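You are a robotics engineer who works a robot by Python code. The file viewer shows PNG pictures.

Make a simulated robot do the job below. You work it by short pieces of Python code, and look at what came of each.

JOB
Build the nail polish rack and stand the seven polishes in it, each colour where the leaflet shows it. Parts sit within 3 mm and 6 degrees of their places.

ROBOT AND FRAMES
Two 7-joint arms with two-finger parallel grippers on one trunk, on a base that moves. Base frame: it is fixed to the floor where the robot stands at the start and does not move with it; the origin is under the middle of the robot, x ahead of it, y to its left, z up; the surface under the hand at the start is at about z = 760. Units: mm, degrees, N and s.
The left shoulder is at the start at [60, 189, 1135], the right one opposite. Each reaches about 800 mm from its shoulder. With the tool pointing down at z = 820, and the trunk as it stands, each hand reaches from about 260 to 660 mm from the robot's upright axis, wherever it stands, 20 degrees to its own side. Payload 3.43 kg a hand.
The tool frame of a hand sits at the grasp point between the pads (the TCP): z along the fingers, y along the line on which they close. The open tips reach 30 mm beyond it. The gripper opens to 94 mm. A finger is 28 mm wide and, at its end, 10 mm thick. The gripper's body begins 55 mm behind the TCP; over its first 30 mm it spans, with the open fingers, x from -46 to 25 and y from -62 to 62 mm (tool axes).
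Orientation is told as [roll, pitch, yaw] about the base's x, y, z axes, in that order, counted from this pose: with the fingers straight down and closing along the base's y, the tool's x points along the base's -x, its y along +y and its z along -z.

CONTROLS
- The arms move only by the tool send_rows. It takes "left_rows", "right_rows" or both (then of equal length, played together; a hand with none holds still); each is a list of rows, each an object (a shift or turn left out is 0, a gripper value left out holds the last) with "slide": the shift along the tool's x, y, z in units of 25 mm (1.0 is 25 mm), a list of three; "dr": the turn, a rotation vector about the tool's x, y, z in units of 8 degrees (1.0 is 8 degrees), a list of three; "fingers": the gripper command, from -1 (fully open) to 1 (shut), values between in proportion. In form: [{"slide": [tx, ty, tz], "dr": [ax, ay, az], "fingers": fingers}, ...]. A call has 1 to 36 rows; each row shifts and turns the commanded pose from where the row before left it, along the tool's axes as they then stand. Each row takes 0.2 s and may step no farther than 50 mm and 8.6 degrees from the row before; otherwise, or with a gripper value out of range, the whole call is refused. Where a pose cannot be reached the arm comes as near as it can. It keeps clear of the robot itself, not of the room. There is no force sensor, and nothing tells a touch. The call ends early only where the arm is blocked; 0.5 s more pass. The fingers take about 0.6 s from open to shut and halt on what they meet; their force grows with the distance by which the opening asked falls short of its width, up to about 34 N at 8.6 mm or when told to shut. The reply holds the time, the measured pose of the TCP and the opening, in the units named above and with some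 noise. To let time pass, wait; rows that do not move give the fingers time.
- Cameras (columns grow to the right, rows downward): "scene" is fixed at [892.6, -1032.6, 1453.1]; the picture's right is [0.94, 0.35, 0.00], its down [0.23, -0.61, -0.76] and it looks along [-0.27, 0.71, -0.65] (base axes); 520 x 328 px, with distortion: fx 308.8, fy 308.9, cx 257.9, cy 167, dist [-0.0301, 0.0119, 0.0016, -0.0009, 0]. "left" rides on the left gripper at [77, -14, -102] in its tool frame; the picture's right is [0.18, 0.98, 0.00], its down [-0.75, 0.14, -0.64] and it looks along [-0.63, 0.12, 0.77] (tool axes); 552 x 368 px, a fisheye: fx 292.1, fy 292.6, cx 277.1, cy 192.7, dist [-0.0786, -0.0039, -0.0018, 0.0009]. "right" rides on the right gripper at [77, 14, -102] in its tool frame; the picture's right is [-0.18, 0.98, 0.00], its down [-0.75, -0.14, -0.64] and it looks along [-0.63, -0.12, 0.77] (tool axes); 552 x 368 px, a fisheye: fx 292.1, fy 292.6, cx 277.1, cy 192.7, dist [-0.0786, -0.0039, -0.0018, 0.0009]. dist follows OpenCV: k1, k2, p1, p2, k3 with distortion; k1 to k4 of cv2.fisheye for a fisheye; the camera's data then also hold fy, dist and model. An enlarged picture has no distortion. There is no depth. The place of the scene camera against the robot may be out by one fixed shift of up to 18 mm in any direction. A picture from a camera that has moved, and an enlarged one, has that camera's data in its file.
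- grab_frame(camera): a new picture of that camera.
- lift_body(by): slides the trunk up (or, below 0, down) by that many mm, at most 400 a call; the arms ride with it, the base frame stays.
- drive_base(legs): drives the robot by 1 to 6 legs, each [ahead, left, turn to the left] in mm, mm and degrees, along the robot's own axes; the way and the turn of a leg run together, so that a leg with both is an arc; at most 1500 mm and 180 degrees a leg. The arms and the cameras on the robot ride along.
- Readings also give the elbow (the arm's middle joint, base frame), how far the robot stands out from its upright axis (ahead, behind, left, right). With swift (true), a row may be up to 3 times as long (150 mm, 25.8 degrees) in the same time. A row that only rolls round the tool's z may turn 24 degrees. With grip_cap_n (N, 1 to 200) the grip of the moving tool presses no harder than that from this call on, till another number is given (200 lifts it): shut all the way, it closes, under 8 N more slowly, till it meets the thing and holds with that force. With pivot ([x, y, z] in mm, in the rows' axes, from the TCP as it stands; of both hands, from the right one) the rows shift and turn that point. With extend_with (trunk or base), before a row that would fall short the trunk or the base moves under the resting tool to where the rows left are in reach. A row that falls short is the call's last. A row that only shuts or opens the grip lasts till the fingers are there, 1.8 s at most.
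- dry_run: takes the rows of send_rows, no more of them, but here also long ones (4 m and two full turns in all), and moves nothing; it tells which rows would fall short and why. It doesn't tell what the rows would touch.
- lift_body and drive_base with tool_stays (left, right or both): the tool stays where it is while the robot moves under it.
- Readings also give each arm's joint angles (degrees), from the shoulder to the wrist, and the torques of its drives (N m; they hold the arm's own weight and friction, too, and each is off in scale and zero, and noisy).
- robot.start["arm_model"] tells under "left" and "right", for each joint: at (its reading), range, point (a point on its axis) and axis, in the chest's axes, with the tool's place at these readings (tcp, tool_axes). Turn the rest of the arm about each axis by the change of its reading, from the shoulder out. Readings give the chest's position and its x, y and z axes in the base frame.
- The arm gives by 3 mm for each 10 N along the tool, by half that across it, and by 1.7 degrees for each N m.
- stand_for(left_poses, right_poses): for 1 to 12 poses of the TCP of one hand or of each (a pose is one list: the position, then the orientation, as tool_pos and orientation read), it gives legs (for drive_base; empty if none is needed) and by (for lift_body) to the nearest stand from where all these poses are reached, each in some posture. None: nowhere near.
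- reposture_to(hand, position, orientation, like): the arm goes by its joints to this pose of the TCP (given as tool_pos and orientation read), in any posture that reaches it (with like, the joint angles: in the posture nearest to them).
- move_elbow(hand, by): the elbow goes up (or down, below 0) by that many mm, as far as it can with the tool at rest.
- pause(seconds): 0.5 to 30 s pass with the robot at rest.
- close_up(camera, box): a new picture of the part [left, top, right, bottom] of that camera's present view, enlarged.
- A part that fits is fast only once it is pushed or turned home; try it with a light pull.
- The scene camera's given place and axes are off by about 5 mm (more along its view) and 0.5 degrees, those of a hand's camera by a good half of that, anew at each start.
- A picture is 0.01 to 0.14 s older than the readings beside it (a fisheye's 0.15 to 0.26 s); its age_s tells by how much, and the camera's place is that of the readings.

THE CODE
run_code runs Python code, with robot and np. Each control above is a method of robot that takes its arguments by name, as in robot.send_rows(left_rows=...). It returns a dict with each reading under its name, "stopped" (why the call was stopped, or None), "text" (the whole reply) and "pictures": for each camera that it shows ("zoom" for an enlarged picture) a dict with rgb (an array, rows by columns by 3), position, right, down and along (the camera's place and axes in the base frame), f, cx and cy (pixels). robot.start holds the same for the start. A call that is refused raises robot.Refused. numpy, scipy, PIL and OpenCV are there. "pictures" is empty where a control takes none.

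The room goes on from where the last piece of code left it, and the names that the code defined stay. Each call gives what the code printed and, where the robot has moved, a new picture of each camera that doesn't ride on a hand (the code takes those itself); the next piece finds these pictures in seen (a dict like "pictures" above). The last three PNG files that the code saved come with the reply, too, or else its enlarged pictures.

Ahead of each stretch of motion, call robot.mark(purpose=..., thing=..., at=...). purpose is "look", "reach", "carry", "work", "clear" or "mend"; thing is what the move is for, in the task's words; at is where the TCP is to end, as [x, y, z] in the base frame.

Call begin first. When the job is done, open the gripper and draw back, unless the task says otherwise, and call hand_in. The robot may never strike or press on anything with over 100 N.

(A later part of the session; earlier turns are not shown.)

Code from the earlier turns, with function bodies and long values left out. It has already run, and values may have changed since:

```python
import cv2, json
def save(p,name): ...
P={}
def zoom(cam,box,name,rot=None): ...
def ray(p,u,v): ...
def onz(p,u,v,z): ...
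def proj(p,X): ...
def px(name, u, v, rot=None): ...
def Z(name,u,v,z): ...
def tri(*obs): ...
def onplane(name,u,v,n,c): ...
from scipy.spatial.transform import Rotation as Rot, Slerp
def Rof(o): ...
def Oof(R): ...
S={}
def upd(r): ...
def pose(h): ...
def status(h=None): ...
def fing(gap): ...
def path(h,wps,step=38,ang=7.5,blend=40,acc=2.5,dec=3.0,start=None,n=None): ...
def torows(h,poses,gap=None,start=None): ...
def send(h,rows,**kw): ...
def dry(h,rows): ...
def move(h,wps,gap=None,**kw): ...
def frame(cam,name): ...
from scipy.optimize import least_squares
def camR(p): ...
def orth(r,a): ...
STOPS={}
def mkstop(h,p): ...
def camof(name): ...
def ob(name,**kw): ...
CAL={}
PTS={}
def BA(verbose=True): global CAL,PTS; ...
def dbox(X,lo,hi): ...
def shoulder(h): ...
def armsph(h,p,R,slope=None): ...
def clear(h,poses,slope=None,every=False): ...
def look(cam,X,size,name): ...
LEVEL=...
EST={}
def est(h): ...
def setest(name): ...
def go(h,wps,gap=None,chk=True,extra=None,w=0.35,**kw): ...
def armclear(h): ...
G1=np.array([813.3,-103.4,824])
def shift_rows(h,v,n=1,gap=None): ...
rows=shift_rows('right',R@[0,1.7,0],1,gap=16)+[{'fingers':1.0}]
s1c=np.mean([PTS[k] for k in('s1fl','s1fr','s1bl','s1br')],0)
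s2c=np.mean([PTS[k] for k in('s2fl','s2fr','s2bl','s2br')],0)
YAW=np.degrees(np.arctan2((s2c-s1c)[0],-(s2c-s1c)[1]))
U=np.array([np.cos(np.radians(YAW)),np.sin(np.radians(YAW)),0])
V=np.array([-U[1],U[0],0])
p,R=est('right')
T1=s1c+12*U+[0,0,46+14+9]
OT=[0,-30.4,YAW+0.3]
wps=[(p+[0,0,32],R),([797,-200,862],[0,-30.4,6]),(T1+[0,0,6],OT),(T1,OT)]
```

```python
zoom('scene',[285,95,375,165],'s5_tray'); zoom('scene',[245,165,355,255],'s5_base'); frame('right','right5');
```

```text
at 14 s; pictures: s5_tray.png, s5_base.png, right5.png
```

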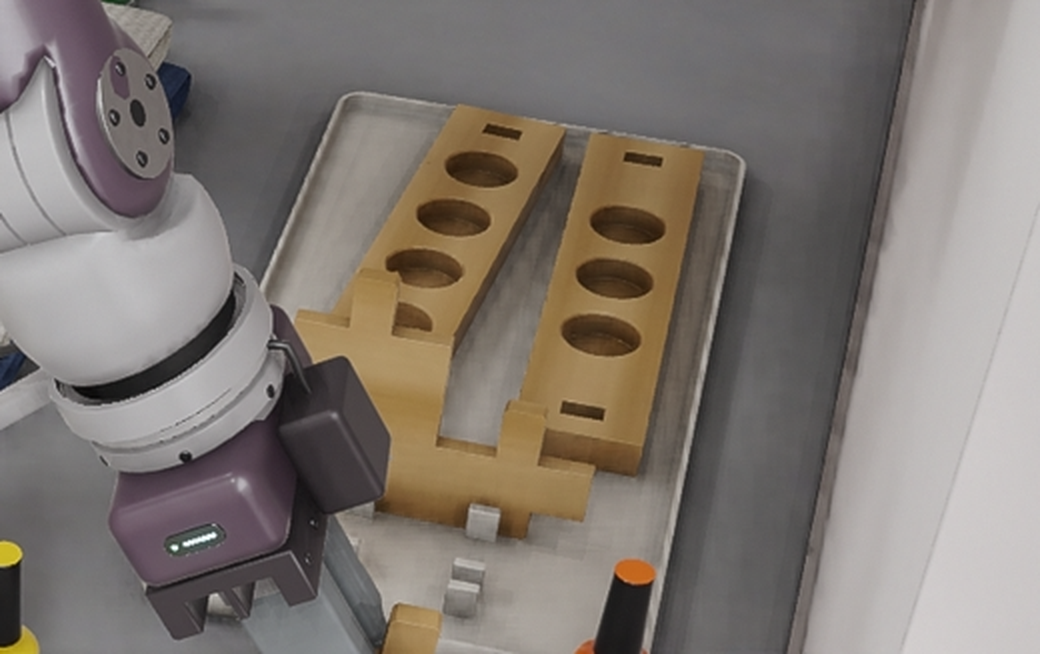

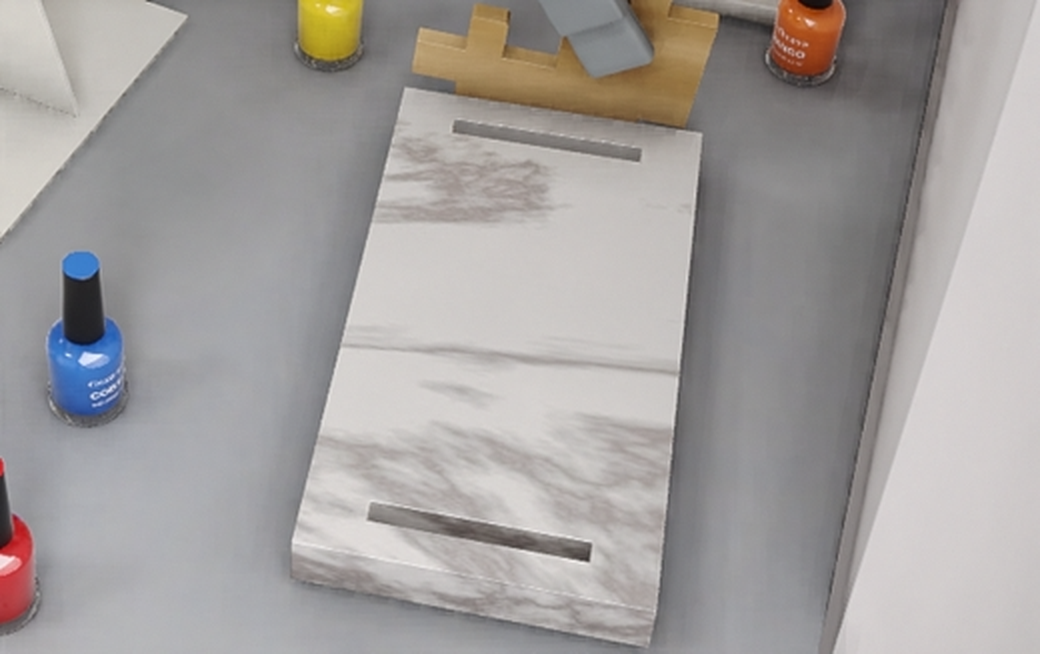

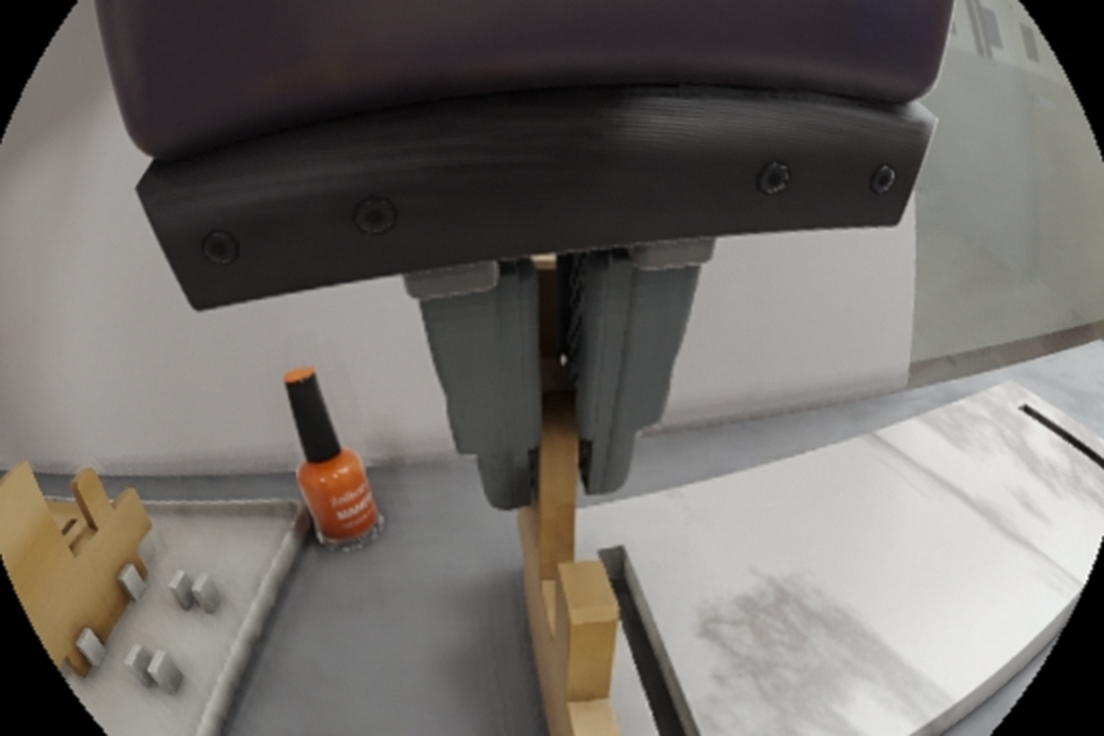

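```python
def cam(name):
    c=camof(name)
    if c=='scene': return CAL['cal'][c]
    if 'pose' in P[name]: return P[name]['pose']
    k=mkstop(c,P[name]); p,R=CAL['T'].get(k,(STOPS[k]['p'],STOPS[k]['R']))
    return p+R@CAL['cal'][c][0],R@CAL['cal'][c][1]
def mxy(name,u,v):
    p=P[name]; uu,vv=px(name,u,v,rot=camof(name)!='scene'); return np.array([(uu-p['cx'])/p['f'],(vv-p['cy'])/p['f']])
def cray(name,u,v):
    o,R=cam(name); d=R@np.r_[mxy(name,u,v),1]; return o,d/np.linalg.norm(d)
def CZ(name,u,v,z):
    o,d=cray(name,u,v); return o+d*(z-o[2])/d[2]
def cproj(name,X,c=None):
    p=P[name]; o,R=c or cam(name); q=(np.atleast_2d(X)-o)@R; uv=q[:,:2]/q[:,2:]*p['f']+[p['cx'],p['cy']]
    if camof(name)!='scene': h,w=p['rgb'].shape[:2]; uv=np.array([w-1,h-1])-uv
    return (uv+.5)*2-.5
zs=PTS['sh3BR'][2]
for k,q in dict(sh4FL=(457,105),sh4BL=(565,126),sh3FL=(591,133),sh3BL=(703,151),sh3BR=(642,445)).items(): print(k,CZ('s5_tray',*q,zs)-PTS[k])
print('tray corners',CZ('s5_tray',345,95,772)-CZ('s_tray',350,56,772),CZ('s5_tray',745,158,772)-CZ('s_tray',745,108,772))
zb=PTS['FL'][2]
for k,q in dict(FL=(404,88),BL=(701,132),BR=(658,611),FR=(292,541)).items(): print(k,CZ('s5_base',*q,zb)-PTS[k])
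def fitpose(obs,p0,R0_,prior=(50,30)):
    """obs: (picture, model point, (u,v))"""
    cs={n:cam(n) for n,_,_ in obs}
    def f(x):
        R=Rot.from_rotvec(np.radians(x[3:])).as_matrix()@R0_
        return np.r_[np.concatenate([(cproj(n,p0+x[:3]+R@np.array(m,float),cs[n])[0]-q)/2 for n,m,q in obs]),x[:3]/prior[0],x[3:]/prior[1]]
    s=least_squares(f,np.zeros(6)); x=s.x; print('fit rms px',np.round(s.fun[:-6].std()*2,2),'max',np.round(np.abs(s.fun[:-6]).max()*2,1))
    return p0+x[:3],Rot.from_rotvec(np.radians(x[3:])).as_matrix()@R0_
def eul(R): return Rot.from_matrix(R).as_euler('xyz',degrees=True)
h=3.68
print('heights',PTS['a_lowR'][2]-PTS['a_botR'][2],PTS['a_hiR'][2]-PTS['a_botR'][2])
o=[('r5_a',(-60,h,21.4),(498,972)),('r5_a',(-60,-h,21.4),(579,960)),('r5_a',(-38.8,h,21.4),(459,744)),('r5_a',(-38.8,-h,21.4),(523,738)),('r5_a',(0,-h,67.4),(468,257)),('r5_a',(0,h,21.4),(420,522)),('r5_a',(-38.8,h,42.4),(462,592)),('r5_a',(-38.8,-h,42.4),(529,587)),
('s5_a',(-60,-h,0),(111,360)),('s5_a',(-60,-h,21.4),(124,284)),('s5_a',(0,-h,21.4),(452,351)),('s5_a',(60,-h,67.4),(835,255)),('s5_a',(38.8,-h,67.4),(716,231)),('s5_a',(-38.8,-h,21.4),(238,308)),('s5_a',(-23,-h,21.4),(325,326))]
pp,Rp=fitpose(o,np.array([788,-295,790.]),Rot.from_euler('z',8,degrees=True).as_matrix()); print(pp,eul(Rp))
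k=mkstop('right',P['r5_a']); pt,Rt=STOPS[k]['p'],STOPS[k]['R']; print('TCP in piece',Rp.T@(pt-pp),'tool y in piece',np.degrees(Rp.T@Rt[:,1]),'tool z',Rp.T@Rt[:,2]*100)
```

```text
sh4FL [  5.7 -39.9   0. ]
sh4BL [  4.5 -39.9   0. ]
sh3FL [  4.1 -40.5  -0. ]
sh3BL [  3.7 -42.9  -0. ]
sh3BR [ -0.9 -41.5   0. ]
tray corners [  6.5 -38.8   0. ] [  6.  -47.5   0. ]
FL [ 0.2 -8.2  0. ]
BL [ 0.1 -8.1  0. ]
BR [-0.5 -8.6  0. ]
FR [-1.4 -7.4  0. ]
heights 21.36548898844876 67.43636980907581
fit rms px 2.47 max 4.8
[ 783.  -292.1  791.1] [9.  4.  8.1]
TCP in piece [ 9.7  0.8 65.9] tool y in piece [-0.6 56.9 -7.1] tool z [ 56.9  -9.6 -81.7]
at 14 s; pictures: none, as the robot has not moved
```

```python
EST['right']=(T1.copy(),Rof(OT))
robot.mark(purpose='mend',thing='first side piece',at=(T1+[0,16,24]).tolist())
go('right',[(T1+17*V,OT),(T1+17*V+[0,0,24],OT)],gap=0,blend=3,step=9,acc=1.5,dec=2,w=0.); armclear('right')
T=est('right')[0]
look('right',T-[25,0,55],150,'r6_a'); look('scene',T-[12,0,50],190,'s6_a');
```

```text
reading - aim [-0.27 -1.36 -1.1 ] [-0.03  0.2  -0.24] rows 7
t 15.5 stopped None base [277.2, -70.7, 0.0] chest [276.5, -70.1, 1133.4]
right [797.4, -288.5, 876.2] [0.0, -30.2, 8.0] gap 11.1 q [7.0, 12.2, 71.4, 66.5, -92.7, -7.4, 79.9] elbow [530.1, -279.8, 1272.1] tau [-0.04, -10.53, -9.84, -4.12, -0.02, -0.15, 0.0]
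forearm slope 60.1
now: wall shelf 30 leaflet 87
at 16 s; pictures: scene, r6_a.png, s6_a.png
```

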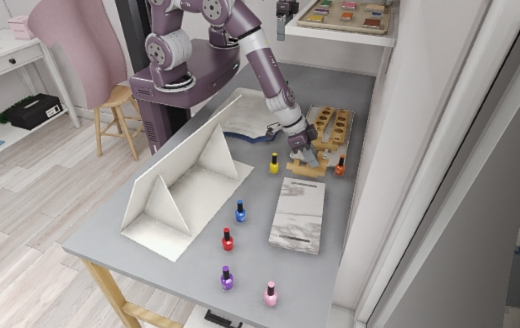

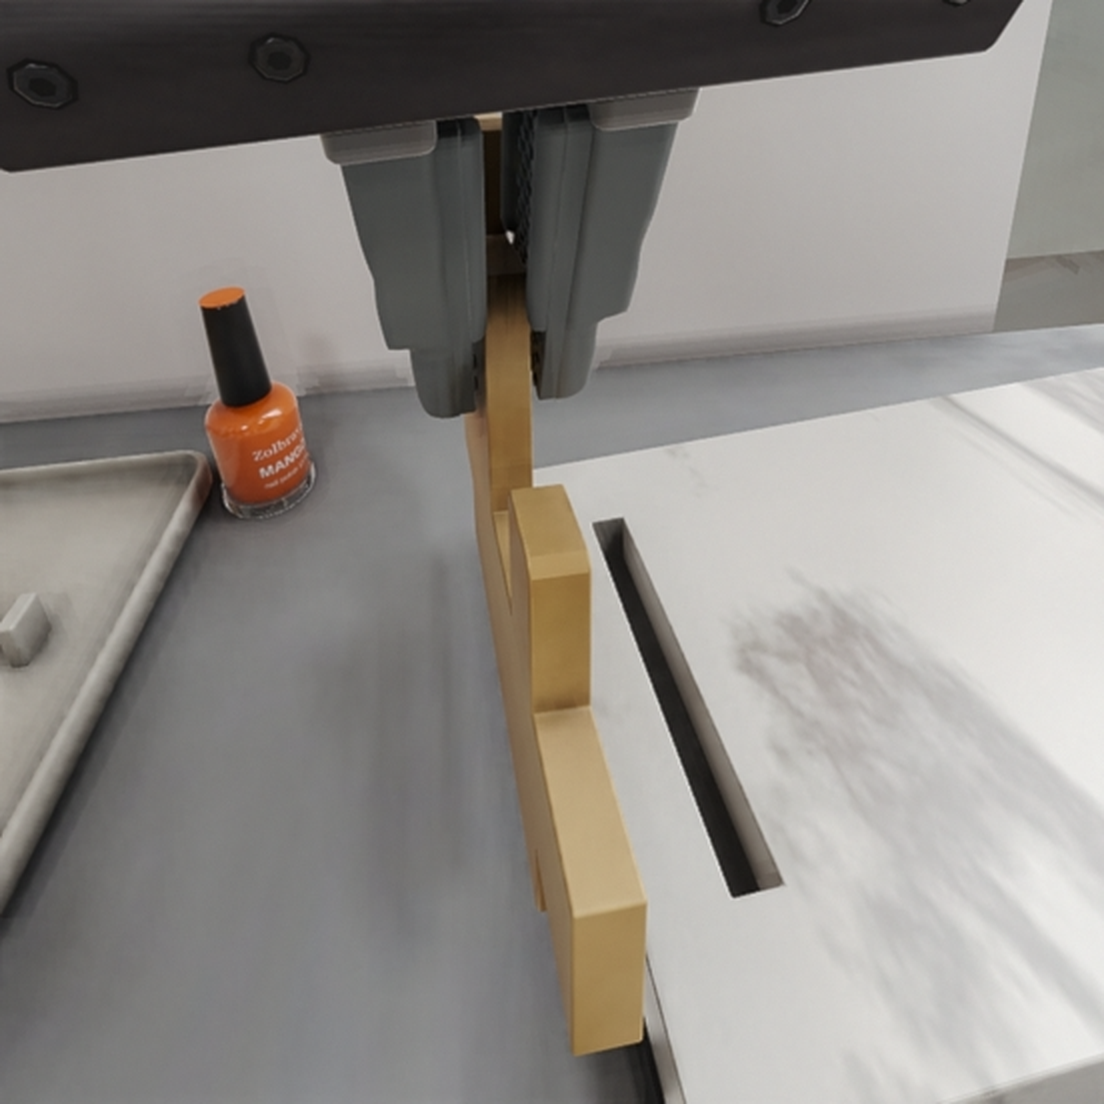

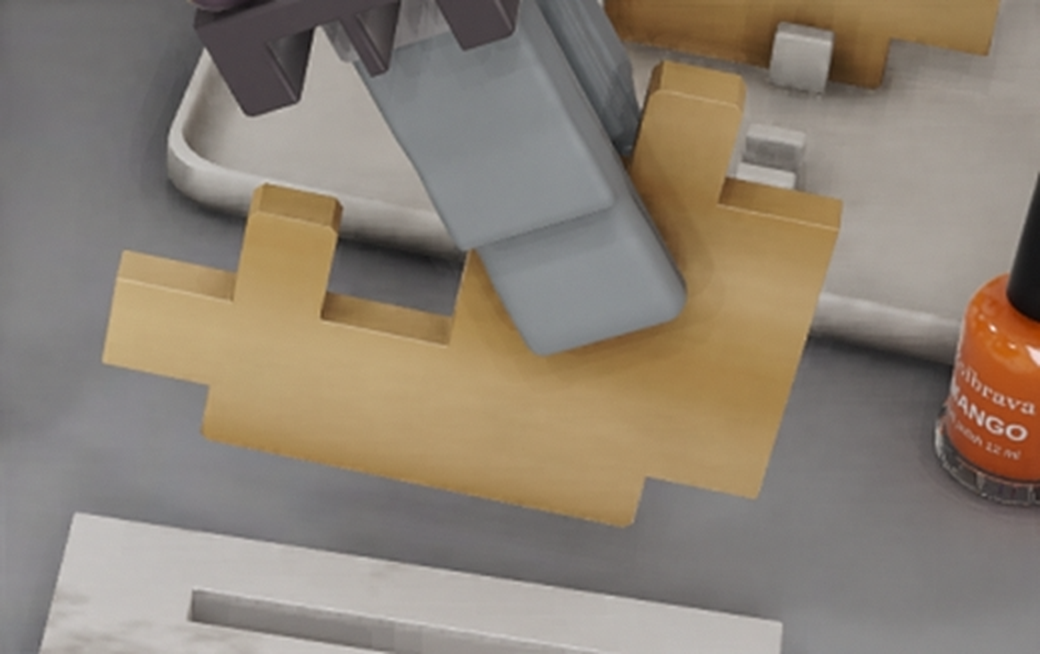

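```python
c0=(s1c+s2c)/2; Rz=lambda a:Rot.from_euler('z',a,degrees=True).as_matrix()
with np.printoptions(precision=2):
    for k in LEVEL[0]: print(k,Rz(YAW).T@(PTS[k]-c0))
SL,SW,SV=40.25,4.2,104.75
PL={'FL':(-64.8,124.6,0),'BL':(64.8,124.6,0),'BR':(64.8,-124.6,0),'FR':(-64.8,-124.6,0)}
for s,v in(('s1',SV),('s2',-SV)):
    for a,x in(('f',-SL),('b',SL)):
        for b,y in(('l',SW),('r',-SW)): PL[s+a+b]=(x,v+y,0)
OBJ={'plate':(c0+[0,-8,0],Rz(YAW))}
def joint(obs,objs,campri=(0.7,0.1),verbose=True):
    """obs: (picture, object, model point, (u,v)); objs: name -> (p,R,sigma6). Hand-camera poses are refined too."""
    on=list(objs); pics=sorted({o[0] for o in obs}); keyof={n:(None if camof(n)=='scene' else mkstop(camof(n),P[n])) for n in pics}
    ks=sorted({k for k in keyof.values() if k}); rv=lambda w:Rot.from_rotvec(np.radians(w)).as_matrix()
    def un(x):
        O={n:(objs[n][0]+x[6*i:6*i+3],rv(x[6*i+3:6*i+6])@objs[n][1]) for i,n in enumerate(on)}
        T={k:(STOPS[k]['p']+x[6*(len(on)+i):][:3],rv(x[6*(len(on)+i):][3:6])@STOPS[k]['R']) for i,k in enumerate(ks)}
        return O,T
    sig=np.concatenate([objs[n][2] for n in on]+[[campri[0]]*3+[campri[1]]*3]*len(ks))
    def f(x):
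        O,T=un(x); out=[]
        for n,ob_,m,q in obs:
            c=camof(n); cc=CAL['cal'][c]
            if c!='scene': tp,tR=T[keyof[n]]; cc=(tp+tR@cc[0],tR@cc[1])
            m=PL[m] if isinstance(m,str) else m
            out+=list((cproj(n,O[ob_][0]+O[ob_][1]@np.array(m,float),cc)[0]-q)/2)
        return np.r_[out,x/sig]
    s=least_squares(f,np.zeros(len(sig)),loss='soft_l1',f_scale=1.5); O,T=un(s.x); CAL['T'].update(T)
    rr=s.fun[:2*len(obs)].reshape(-1,2)*2
    if verbose:
        print('rms px',rr.std().round(2),[(o[0],o[2],r.round(1)) for o,r in zip(obs,rr) if np.abs(r).max()>3.5])
        sd=np.sqrt(np.diag(np.linalg.inv(s.jac.T@s.jac)))
        with np.printoptions(precision=2):
            for i,n in enumerate(on): print(n,O[n][0],eul(O[n][1]),'sd',sd[6*i:6*i+6])
    return O
FLAT=[5,5,.05,.01,.01,3]; FREE=[30]*3+[20]*3
def oo(pic,obj,L): return [(pic,obj,m,q) for m,q in L]
obs=oo('s5_base','plate',[('FL',(404,88)),('BL',(701,132)),('BR',(658,611)),('FR',(292,541))])+oo('s5_a','plate',[('s1fl',(213,473)),('s1fr',(208,503)),('s1br',(653,573)),('s1bl',(655,541)),('FL',(94,396)),('BL',(799,505))])+oo('s6_a','plate',[('FL',(75,513)),('BL',(782,622)),('s1fl',(193,590))])
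obs+=oo('r6_a','plate',[('s1fl',(733,897)),('s1fr',(785,885)),('s1bl',(592,522)),('s1br',(624,517))])
obs+=oo('r6_a','a',[((-60,h,21.4),(574,917)),((-60,-h,21.4),(645,903)),((-60,h,0),(574,1056)),((-60,-h,0),(643,1040)),((-38.8,h,21.4),(533,713)),((-38.8,-h,21.4),(590,706)),((0,h,21.4),(494,512))])
obs+=oo('s6_a','a',[((-60,-h,0),(102,362)),((-60,-h,21.4),(117,279)),((-60,h,21.4),(123,251)),((0,-h,21.4),(447,345)),((60,-h,67.4),(838,229)),((60,h,67.4),(841,200)),((38.8,-h,67.4),(718,203)),((-38.8,-h,21.4),(232,302)),((-23,-h,21.4),(320,319)),((60,-h,0),(757,499))])
O=joint(obs,{'plate':OBJ['plate']+(FLAT,),'a':(pp+[0,10,22],Rp,FREE)}); OBJ.update(O); setest('r6_a')
pa,Ra=O['a']; pt,Rt=EST['right']; print('TCP',pt,Oof(Rt),'in piece',Ra.T@(pt-pa),'tool y',np.degrees(Ra.T@Rt[:,1]))
def onpiece(name,u,v,obj,yy):
    o,d=cray(name,u,v); p,R=OBJ[obj]; o=R.T@(o-p); d=R.T@d; return o+d*(yy-o[1])/d[1]
for q in [(209,386),(202,433),(208,439),(646,477),(633,521),(627,528)]: print(onpiece('s6_a',*q,'a',-h))
```

```text
FL [-64.51 124.25   0.02]
BL [ 64.81 124.5   -0.  ]
BR [  64.66 -124.36    0.01]
FR [ -64.61 -124.76    0.  ]
s1fr [-40.15 100.58  -0.02]
s1br [ 40.02 100.53   0.01]
s1bl [ 40.3  108.96  -0.  ]
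s1fl [-40.16 108.89   0.02]
s2fr [ -40.16 -108.82   -0.02]
s2br [  40.15 -109.18   -0.02]
s2bl [  40.08 -100.42    0.01]
s2fl [ -40.07 -100.54    0.02]
rms px 1.23 [('s6_a', 's1fl', array([ 0.7, -3.6]))]
plate [ 802.57 -417.98  784.3 ] [-0.   -0.    7.58] sd [0.22 0.2  0.05 0.01 0.01 0.1 ]
a [ 781.99 -284.55  810.84] [3.89 4.05 7.16] sd [0.16 0.36 0.28 0.38 0.18 0.25]
TCP [ 796.7 -286.7  876.1] [  0.  -30.3   8. ] in piece [ 9.7  0.5 66.3] tool y [-0.8 57.2 -3.9]
[-40.   -3.7  -0.5]
[-39.7  -3.7 -12.7]
[-38.4  -3.7 -13.9]
[39.8 -3.7 -0.4]
[ 39.7  -3.7 -12. ]
[ 39.   -3.7 -14.1]
at 16 s; pictures: none, as the robot has not moved
```

```python
def tool_for(h,obj,pT,RT):
    pa,Ra=OBJ[obj]; pt,Rt=est(h); D=RT@Ra.T; return pT+D@(pt-pa),D@Rt
def plate(u,v,z): return OBJ['plate'][0]+OBJ['plate'][1]@np.array([u,v,z],float)
RP=OBJ['plate'][1]
q,Q=tool_for('right','a',plate(0,SV,17.5),RP); print(q,Oof(Q))
robot.mark(purpose='carry',thing='first side piece',at=(q-[0,0,17]).tolist())
go('right',[(q+[0,0,6],Q),(q,Q)],blend=4,step=10,acc=2,dec=2.5); armclear('right')
look('right',plate(-20,SV,15),110,'r7_a'); look('scene',plate(0,SV,25),170,'s7_a');
```

```text
[ 798.3 -312.3  868.1] [ -4.8 -34.2  11.1]
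reading - aim [-0.63 -1.47  1.84] [0.17 0.28 0.08] rows 6
t 17.1 stopped None base [277.2, -70.7, 0.0] chest [276.5, -70.2, 1133.4]
right [797.7, -313.8, 869.9] [-4.5, -34.0, 11.0] gap 11.0 q [9.9, 6.1, 88.0, 52.3, -89.1, -7.1, 72.0] elbow [506.1, -285.8, 1246.9] tau [-0.02, -10.57, -9.94, -4.59, 0.04, -0.18, -0.01]
forearm slope 56.4
now: wall shelf 59 leaflet 70
at 17 s; pictures: scene, r7_a.png, s7_a.png
```

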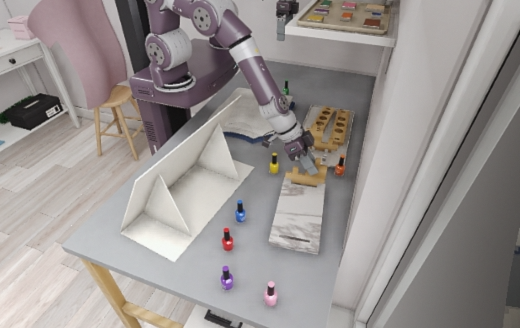

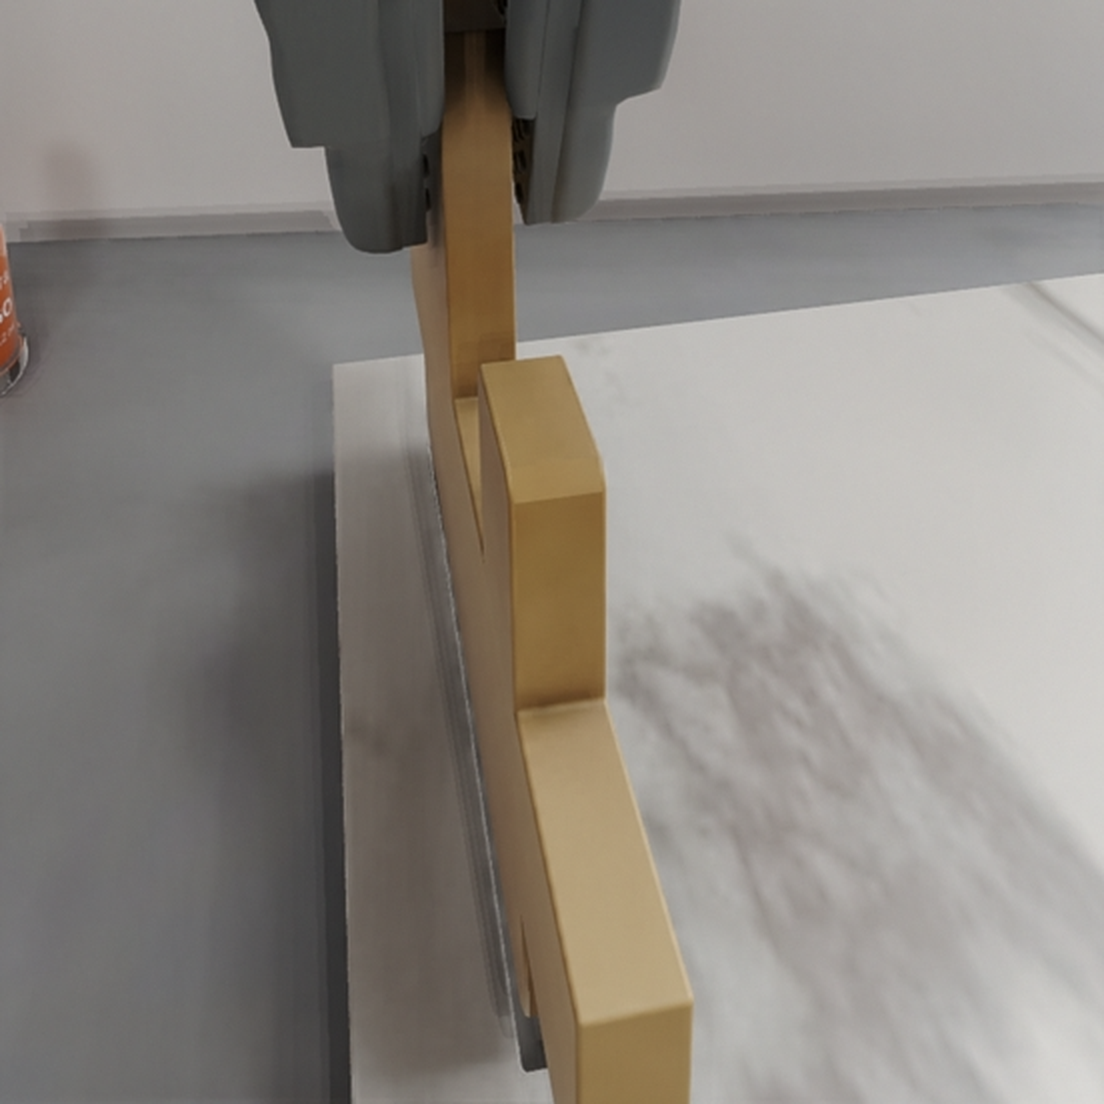

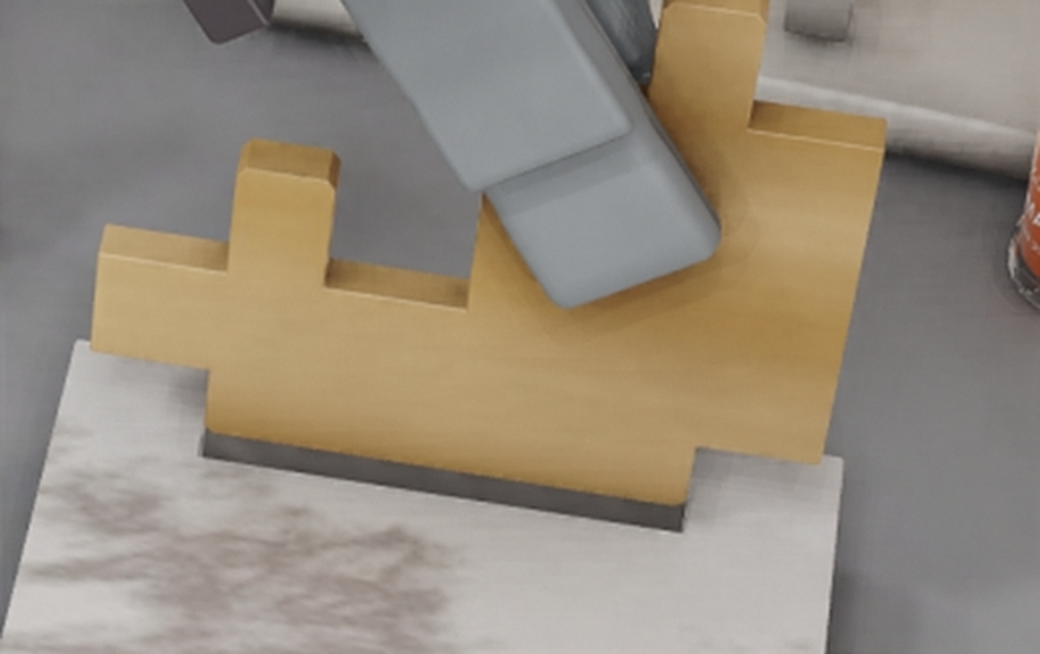

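```python
def rel(obj,ref=(0,0,0)):
    p,R=OBJ[obj]; pp_,RP=OBJ['plate']
    with np.printoptions(precision=2): print(obj,'in plate frame, less aim:',RP.T@(p-pp_)-np.array(ref),'angles',eul(RP.T@R))
PLOBS=oo('s5_base','plate',[('FL',(404,88)),('BL',(701,132)),('BR',(658,611)),('FR',(292,541))])+oo('s5_a','plate',[('s1fl',(213,473)),('s1fr',(208,503)),('s1br',(653,573)),('s1bl',(655,541)),('FL',(94,396)),('BL',(799,505))])
obs=PLOBS+oo('s7_a','plate',[('FL',(76,340)),('BL',(843,458)),('s1fr',(200,456)),('s1br',(682,532))])
obs+=oo('r7_a','plate',[('BL',(333,364)),('s1fl',(523,1072))])
obs+=oo('r7_a','a',[((-60,h,21.4),(580,1025)),((-60,-h,21.4),(692,1003)),((-38.8,h,21.4),(518,711)),((-38.8,-h,21.4),(605,699)),((0,h,21.4),(455,399)),((-39.8,h,-12.7),(529,1015))])
obs+=oo('s7_a','a',[((-60,-h,0),(90,350)),((-60,-h,21.4),(101,254)),((-60,h,21.4),(106,225)),((0,-h,21.4),(467,309)),((60,-h,67.4),(883,150)),((60,h,67.4),(886,119)),((38.8,-h,67.4),(748,129)),((-38.8,-h,21.4),(227,271)),((-23,-h,21.4),(324,287)),((60,-h,0),(822,463)),((39.8,-h,0),(696,446)),((-39.8,-h,0),(210,368))])
O=joint(obs,{'plate':OBJ['plate']+(FLAT,),'a':(plate(0,SV,17.5),RP,FREE)}); OBJ.update(O); setest('r7_a'); rel('a',(0,SV,14))
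def overlay(name,items,out=None):
    im=cv2.imread(name+'.png')
    for obj,poly,col in items:
        p,R=OBJ[obj]; uv=cproj(name,p+np.array(poly,float)@R.T); cv2.polylines(im,[np.round(uv*16).astype(np.int32)],True,col,1,cv2.LINE_AA,4)
    cv2.imwrite((out or name)+'_o.png',im)
SIDE=[(-60,0),(-39.8,0),(-39.8,-12.7),(-38.5,-14),(38.5,-14),(39.8,-12.7),(39.8,0),(60,0),(60,67.4),(38.8,67.4),(38.8,89),(23,89),(23,67.4),(0,67.4),(0,21.4),(-23,21.4),(-23,43),(-38.8,43),(-38.8,21.4),(-60,21.4)]
slot=lambda s:[PL[s+k] for k in('fl','bl','br','fr')]
overlay('r7_a',[('plate',slot('s1'),(0,0,255)),('plate',[PL[k] for k in('FL','BL','BR','FR')],(0,0,255)),('a',[(u,h,z) for u,z in SIDE],(255,0,0))])
```

```text
rms px 1.31 []
plate [ 802.56 -418.01  784.3 ] [-0.   -0.    7.54] sd [0.21 0.18 0.05 0.01 0.01 0.1 ]
a [ 789.11 -314.27  803.28] [0.27 0.34 7.69] sd [0.12 0.26 0.23 0.27 0.14 0.18]
a in plate frame, less aim: [ 0.27 -0.15  4.99] angles [0.28 0.34 0.15]
at 17 s; pictures: r7_a_o.png
```

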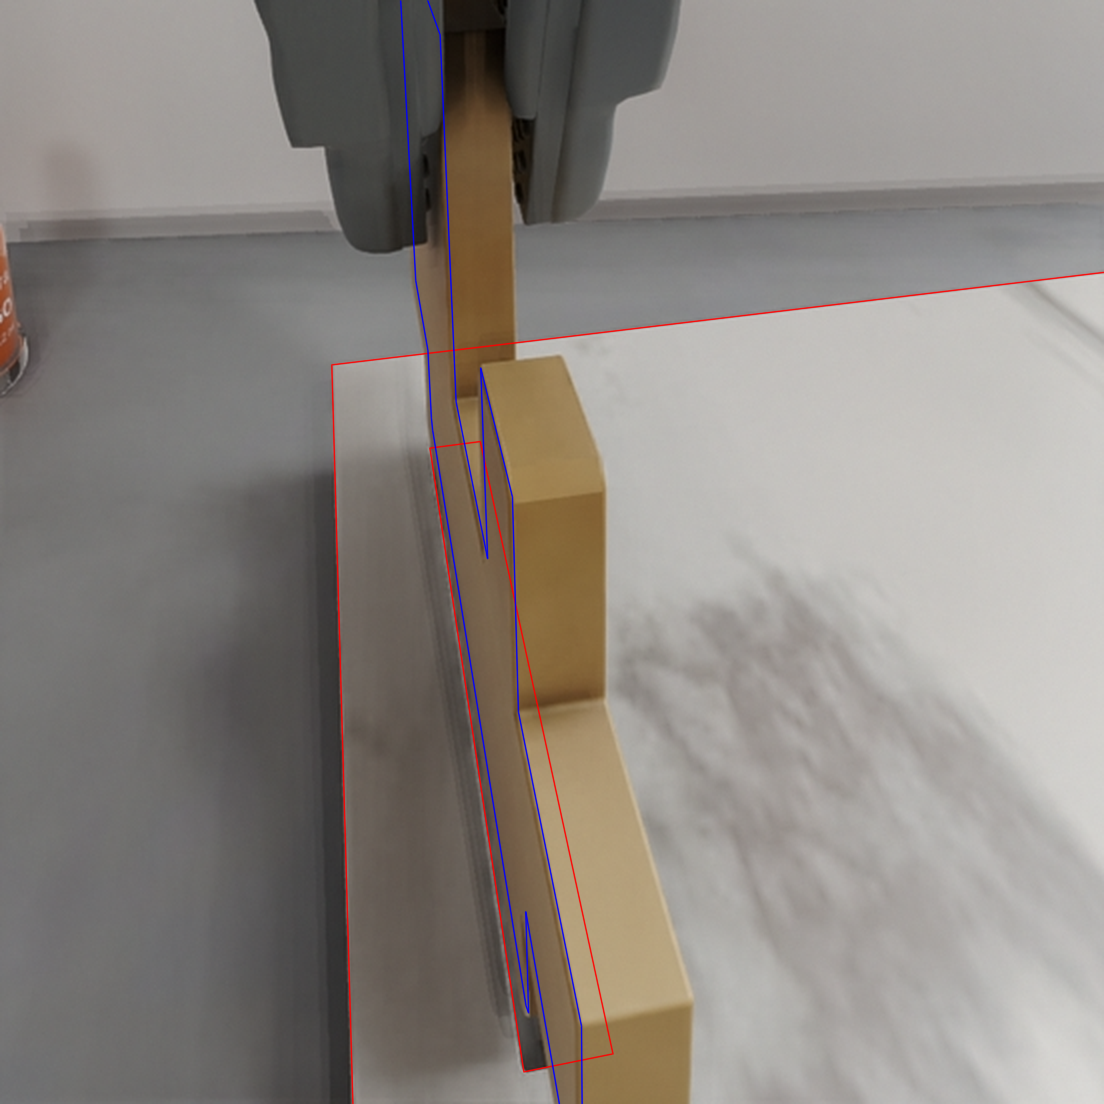

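```python
def nudge(h,v,n,gap=None,**kw):
    rows=shift_rows(h,v,n,gap); r=send(h,rows,**kw); p,R=pose(h); q,Q=est(h)
    with np.printoptions(precision=2): print('reading - aim',p-q,Rot.from_matrix(R@Q.T).as_rotvec(degrees=True))
    status(h); return r
robot.mark(purpose='carry',thing='first side piece',at=(est('right')[0]-[0,0,19]).tolist())
nudge('right',[-0.1,0.1,-11],4)
look('right',plate(-25,SV,10),110,'r8_a'); look('scene',plate(0,SV,25),170,'s8_a');
```

```text
reading - aim [-0.1  -0.94 -0.62] [ 0.05  0.17 -0.02]
t 18.4 stopped None base [277.2, -70.7, 0.0] chest [276.2, -69.9, 1135.4]
right [798.7, -313.5, 858.1] [-4.4, -34.0, 10.9] gap 11.0 q [10.0, 8.3, 89.9, 49.0, -83.1, -7.2, 65.8] elbow [510.1, -286.6, 1235.3] tau [0.49, -10.12, -9.56, -4.55, 0.02, -0.1, -0.02]
at 18 s; pictures: scene, r8_a.png, s8_a.png
```

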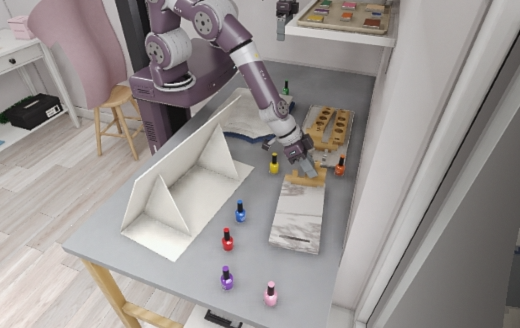

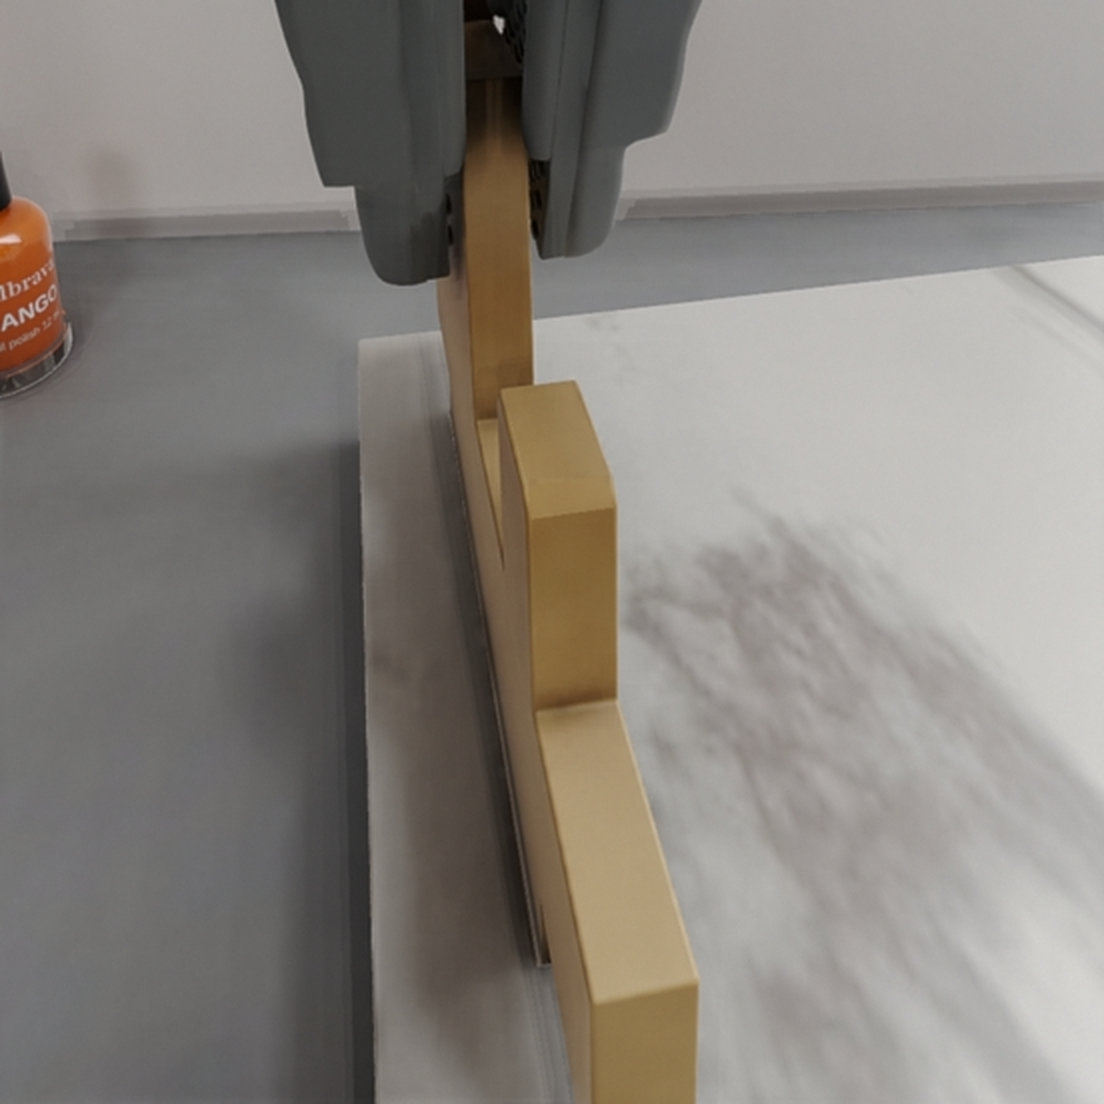

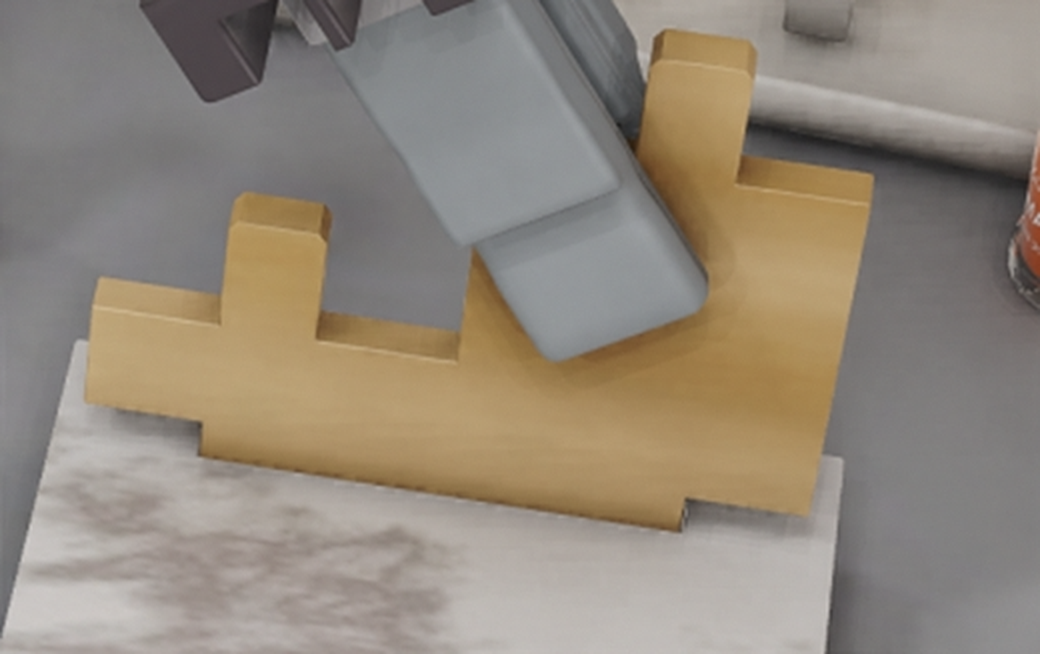

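```python
robot.mark(purpose='work',thing='first side piece (press home)',at=(est('right')[0]-[0,0,8]).tolist())
nudge('right',[0,0,-13],5)
look('right',plate(-25,SV,10),110,'r9_a'); look('scene',plate(0,SV,25),170,'s9_a');
```

```text
reading - aim [ 0.1  -0.14  4.78] [ 0.04 -0.24 -0.07]
t 19.7 stopped None base [277.2, -70.7, 0.0] chest [275.0, -69.3, 1136.2]
right [798.9, -312.7, 850.5] [-4.5, -34.4, 10.9] gap 11.0 q [10.0, 10.8, 88.8, 48.9, -71.6, -7.6, 54.3] elbow [514.8, -289.5, 1231.4] tau [0.16, -5.02, -4.38, -0.83, -0.18, 0.18, -0.01]
at 20 s; pictures: scene, r9_a.png, s9_a.png
```

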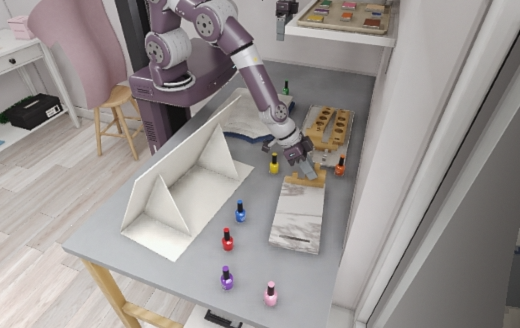

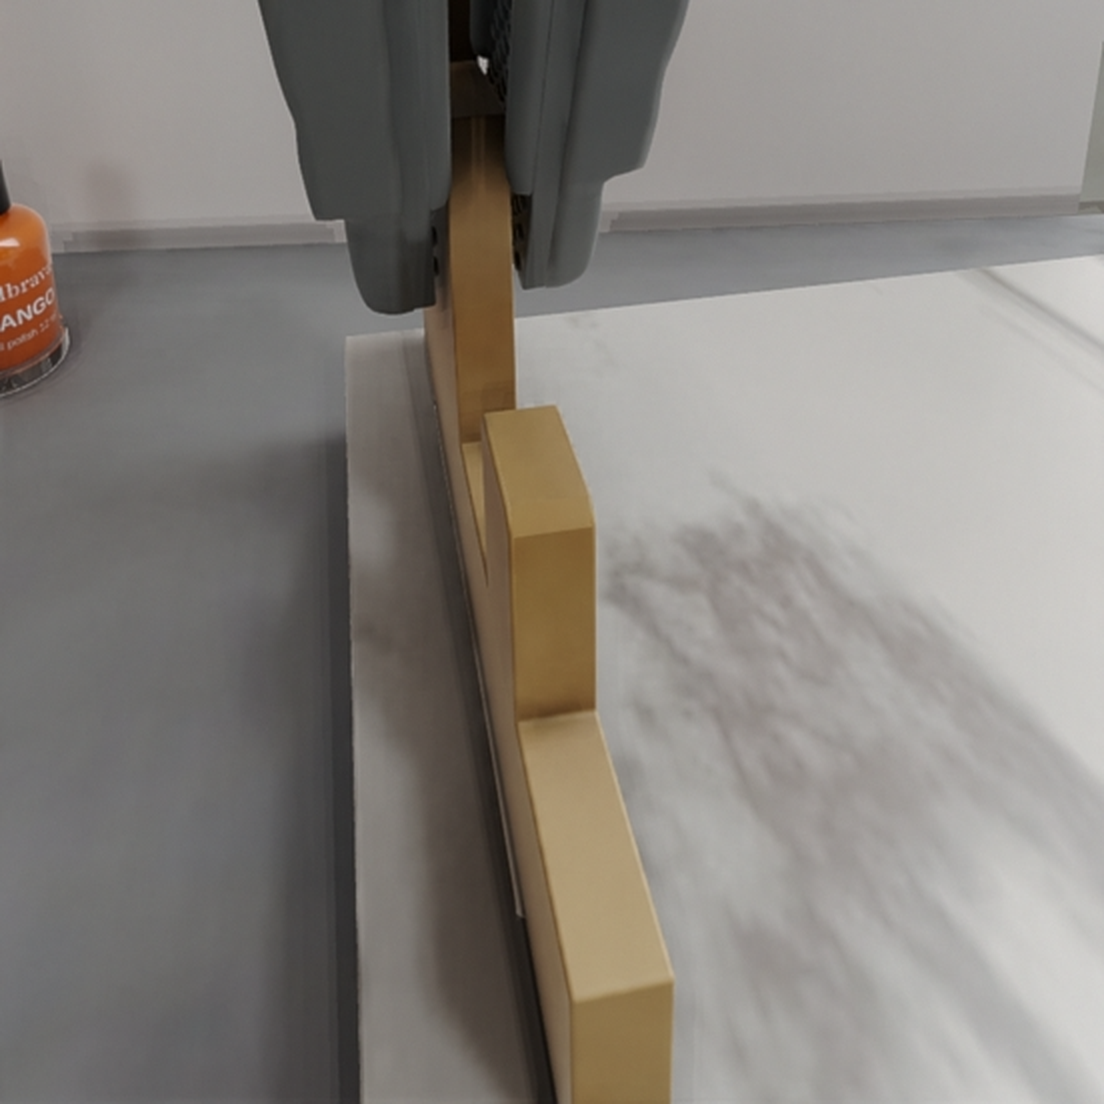

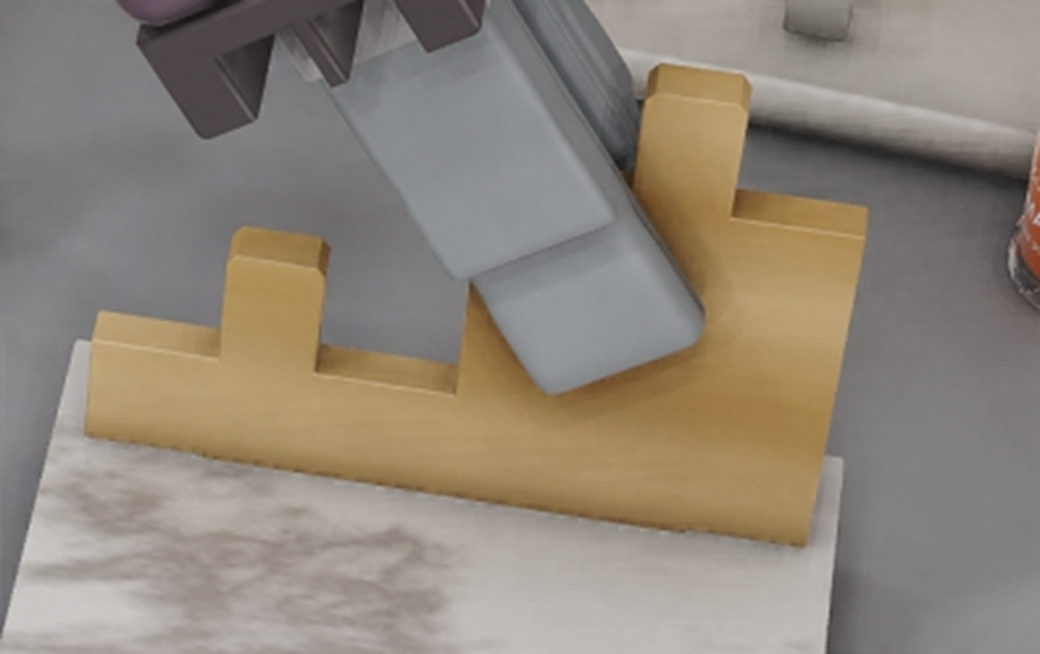

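```python
robot.mark(purpose='work',thing='first side piece (press home, light pull)',at=(est('right')[0]+[0,0,7]).tolist())
nudge('right',[0,0,-3],2)
nudge('right',[0,0,10.3],4)
look('scene',plate(0,SV,25),170,'s10_a');
```

```text
reading - aim [0.   0.06 7.78] [-0.02 -0.36 -0.23]
t 20.3 stopped None base [277.2, -70.7, 0.0] chest [273.0, -70.1, 1136.0]
right [798.8, -312.5, 850.5] [-4.6, -34.5, 10.8] gap 11.0 q [10.0, 11.1, 88.6, 48.7, -71.5, -7.5, 54.2] elbow [514.3, -290.8, 1231.7] tau [-0.61, -2.2, -1.49, 0.4, -0.12, 0.55, -0.09]
reading - aim [ 0.4  -0.74 -1.82] [ 0.07  0.07 -0.32]
t 21.4 stopped None base [277.2, -70.7, 0.0] chest [277.2, -69.9, 1136.0]
right [799.2, -313.3, 851.2] [-4.4, -34.1, 10.6] gap 11.0 q [10.0, 10.4, 87.9, 50.3, -71.7, -7.6, 54.4] elbow [513.4, -291.1, 1232.7] tau [0.36, -10.2, -9.49, -5.08, -0.02, -0.2, -0.09]
at 21 s; pictures: scene, s10_a.png
```

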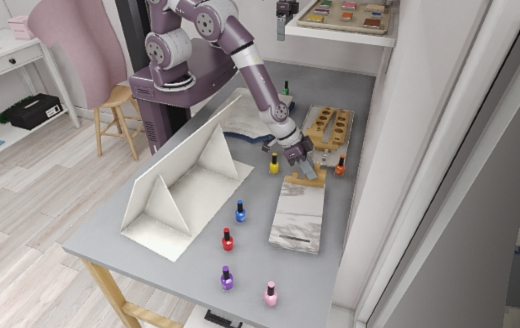

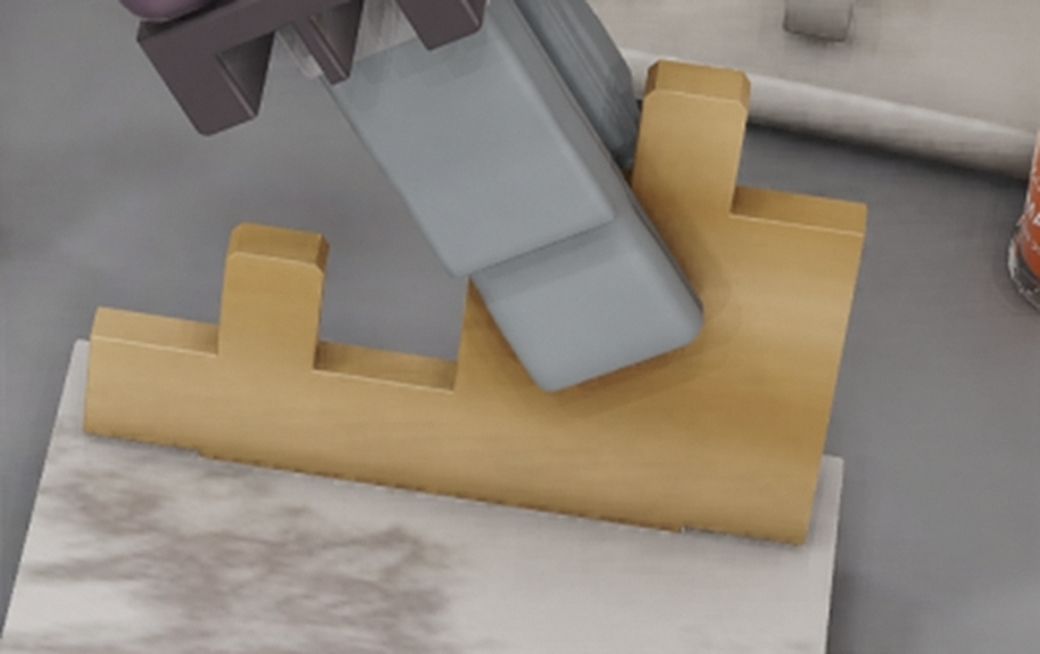

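```python
nudge('right',[0,0,2.5],2)
look('scene',plate(0,SV,25),170,'s11_a');
```

```text
reading - aim [ 0.   -0.54 -0.52] [ 0.07  0.07 -0.32]
t 21.9 stopped None base [277.2, -70.7, 0.0] chest [277.2, -69.8, 1136.1]
right [798.8, -313.1, 855.0] [-4.4, -34.1, 10.6] gap 11.0 q [10.0, 10.0, 87.5, 51.1, -71.8, -7.6, 54.5] elbow [515.2, -290.5, 1237.9] tau [0.42, -10.13, -9.71, -4.99, -0.06, -0.13, -0.13]
at 22 s; pictures: scene, s11_a.png
```

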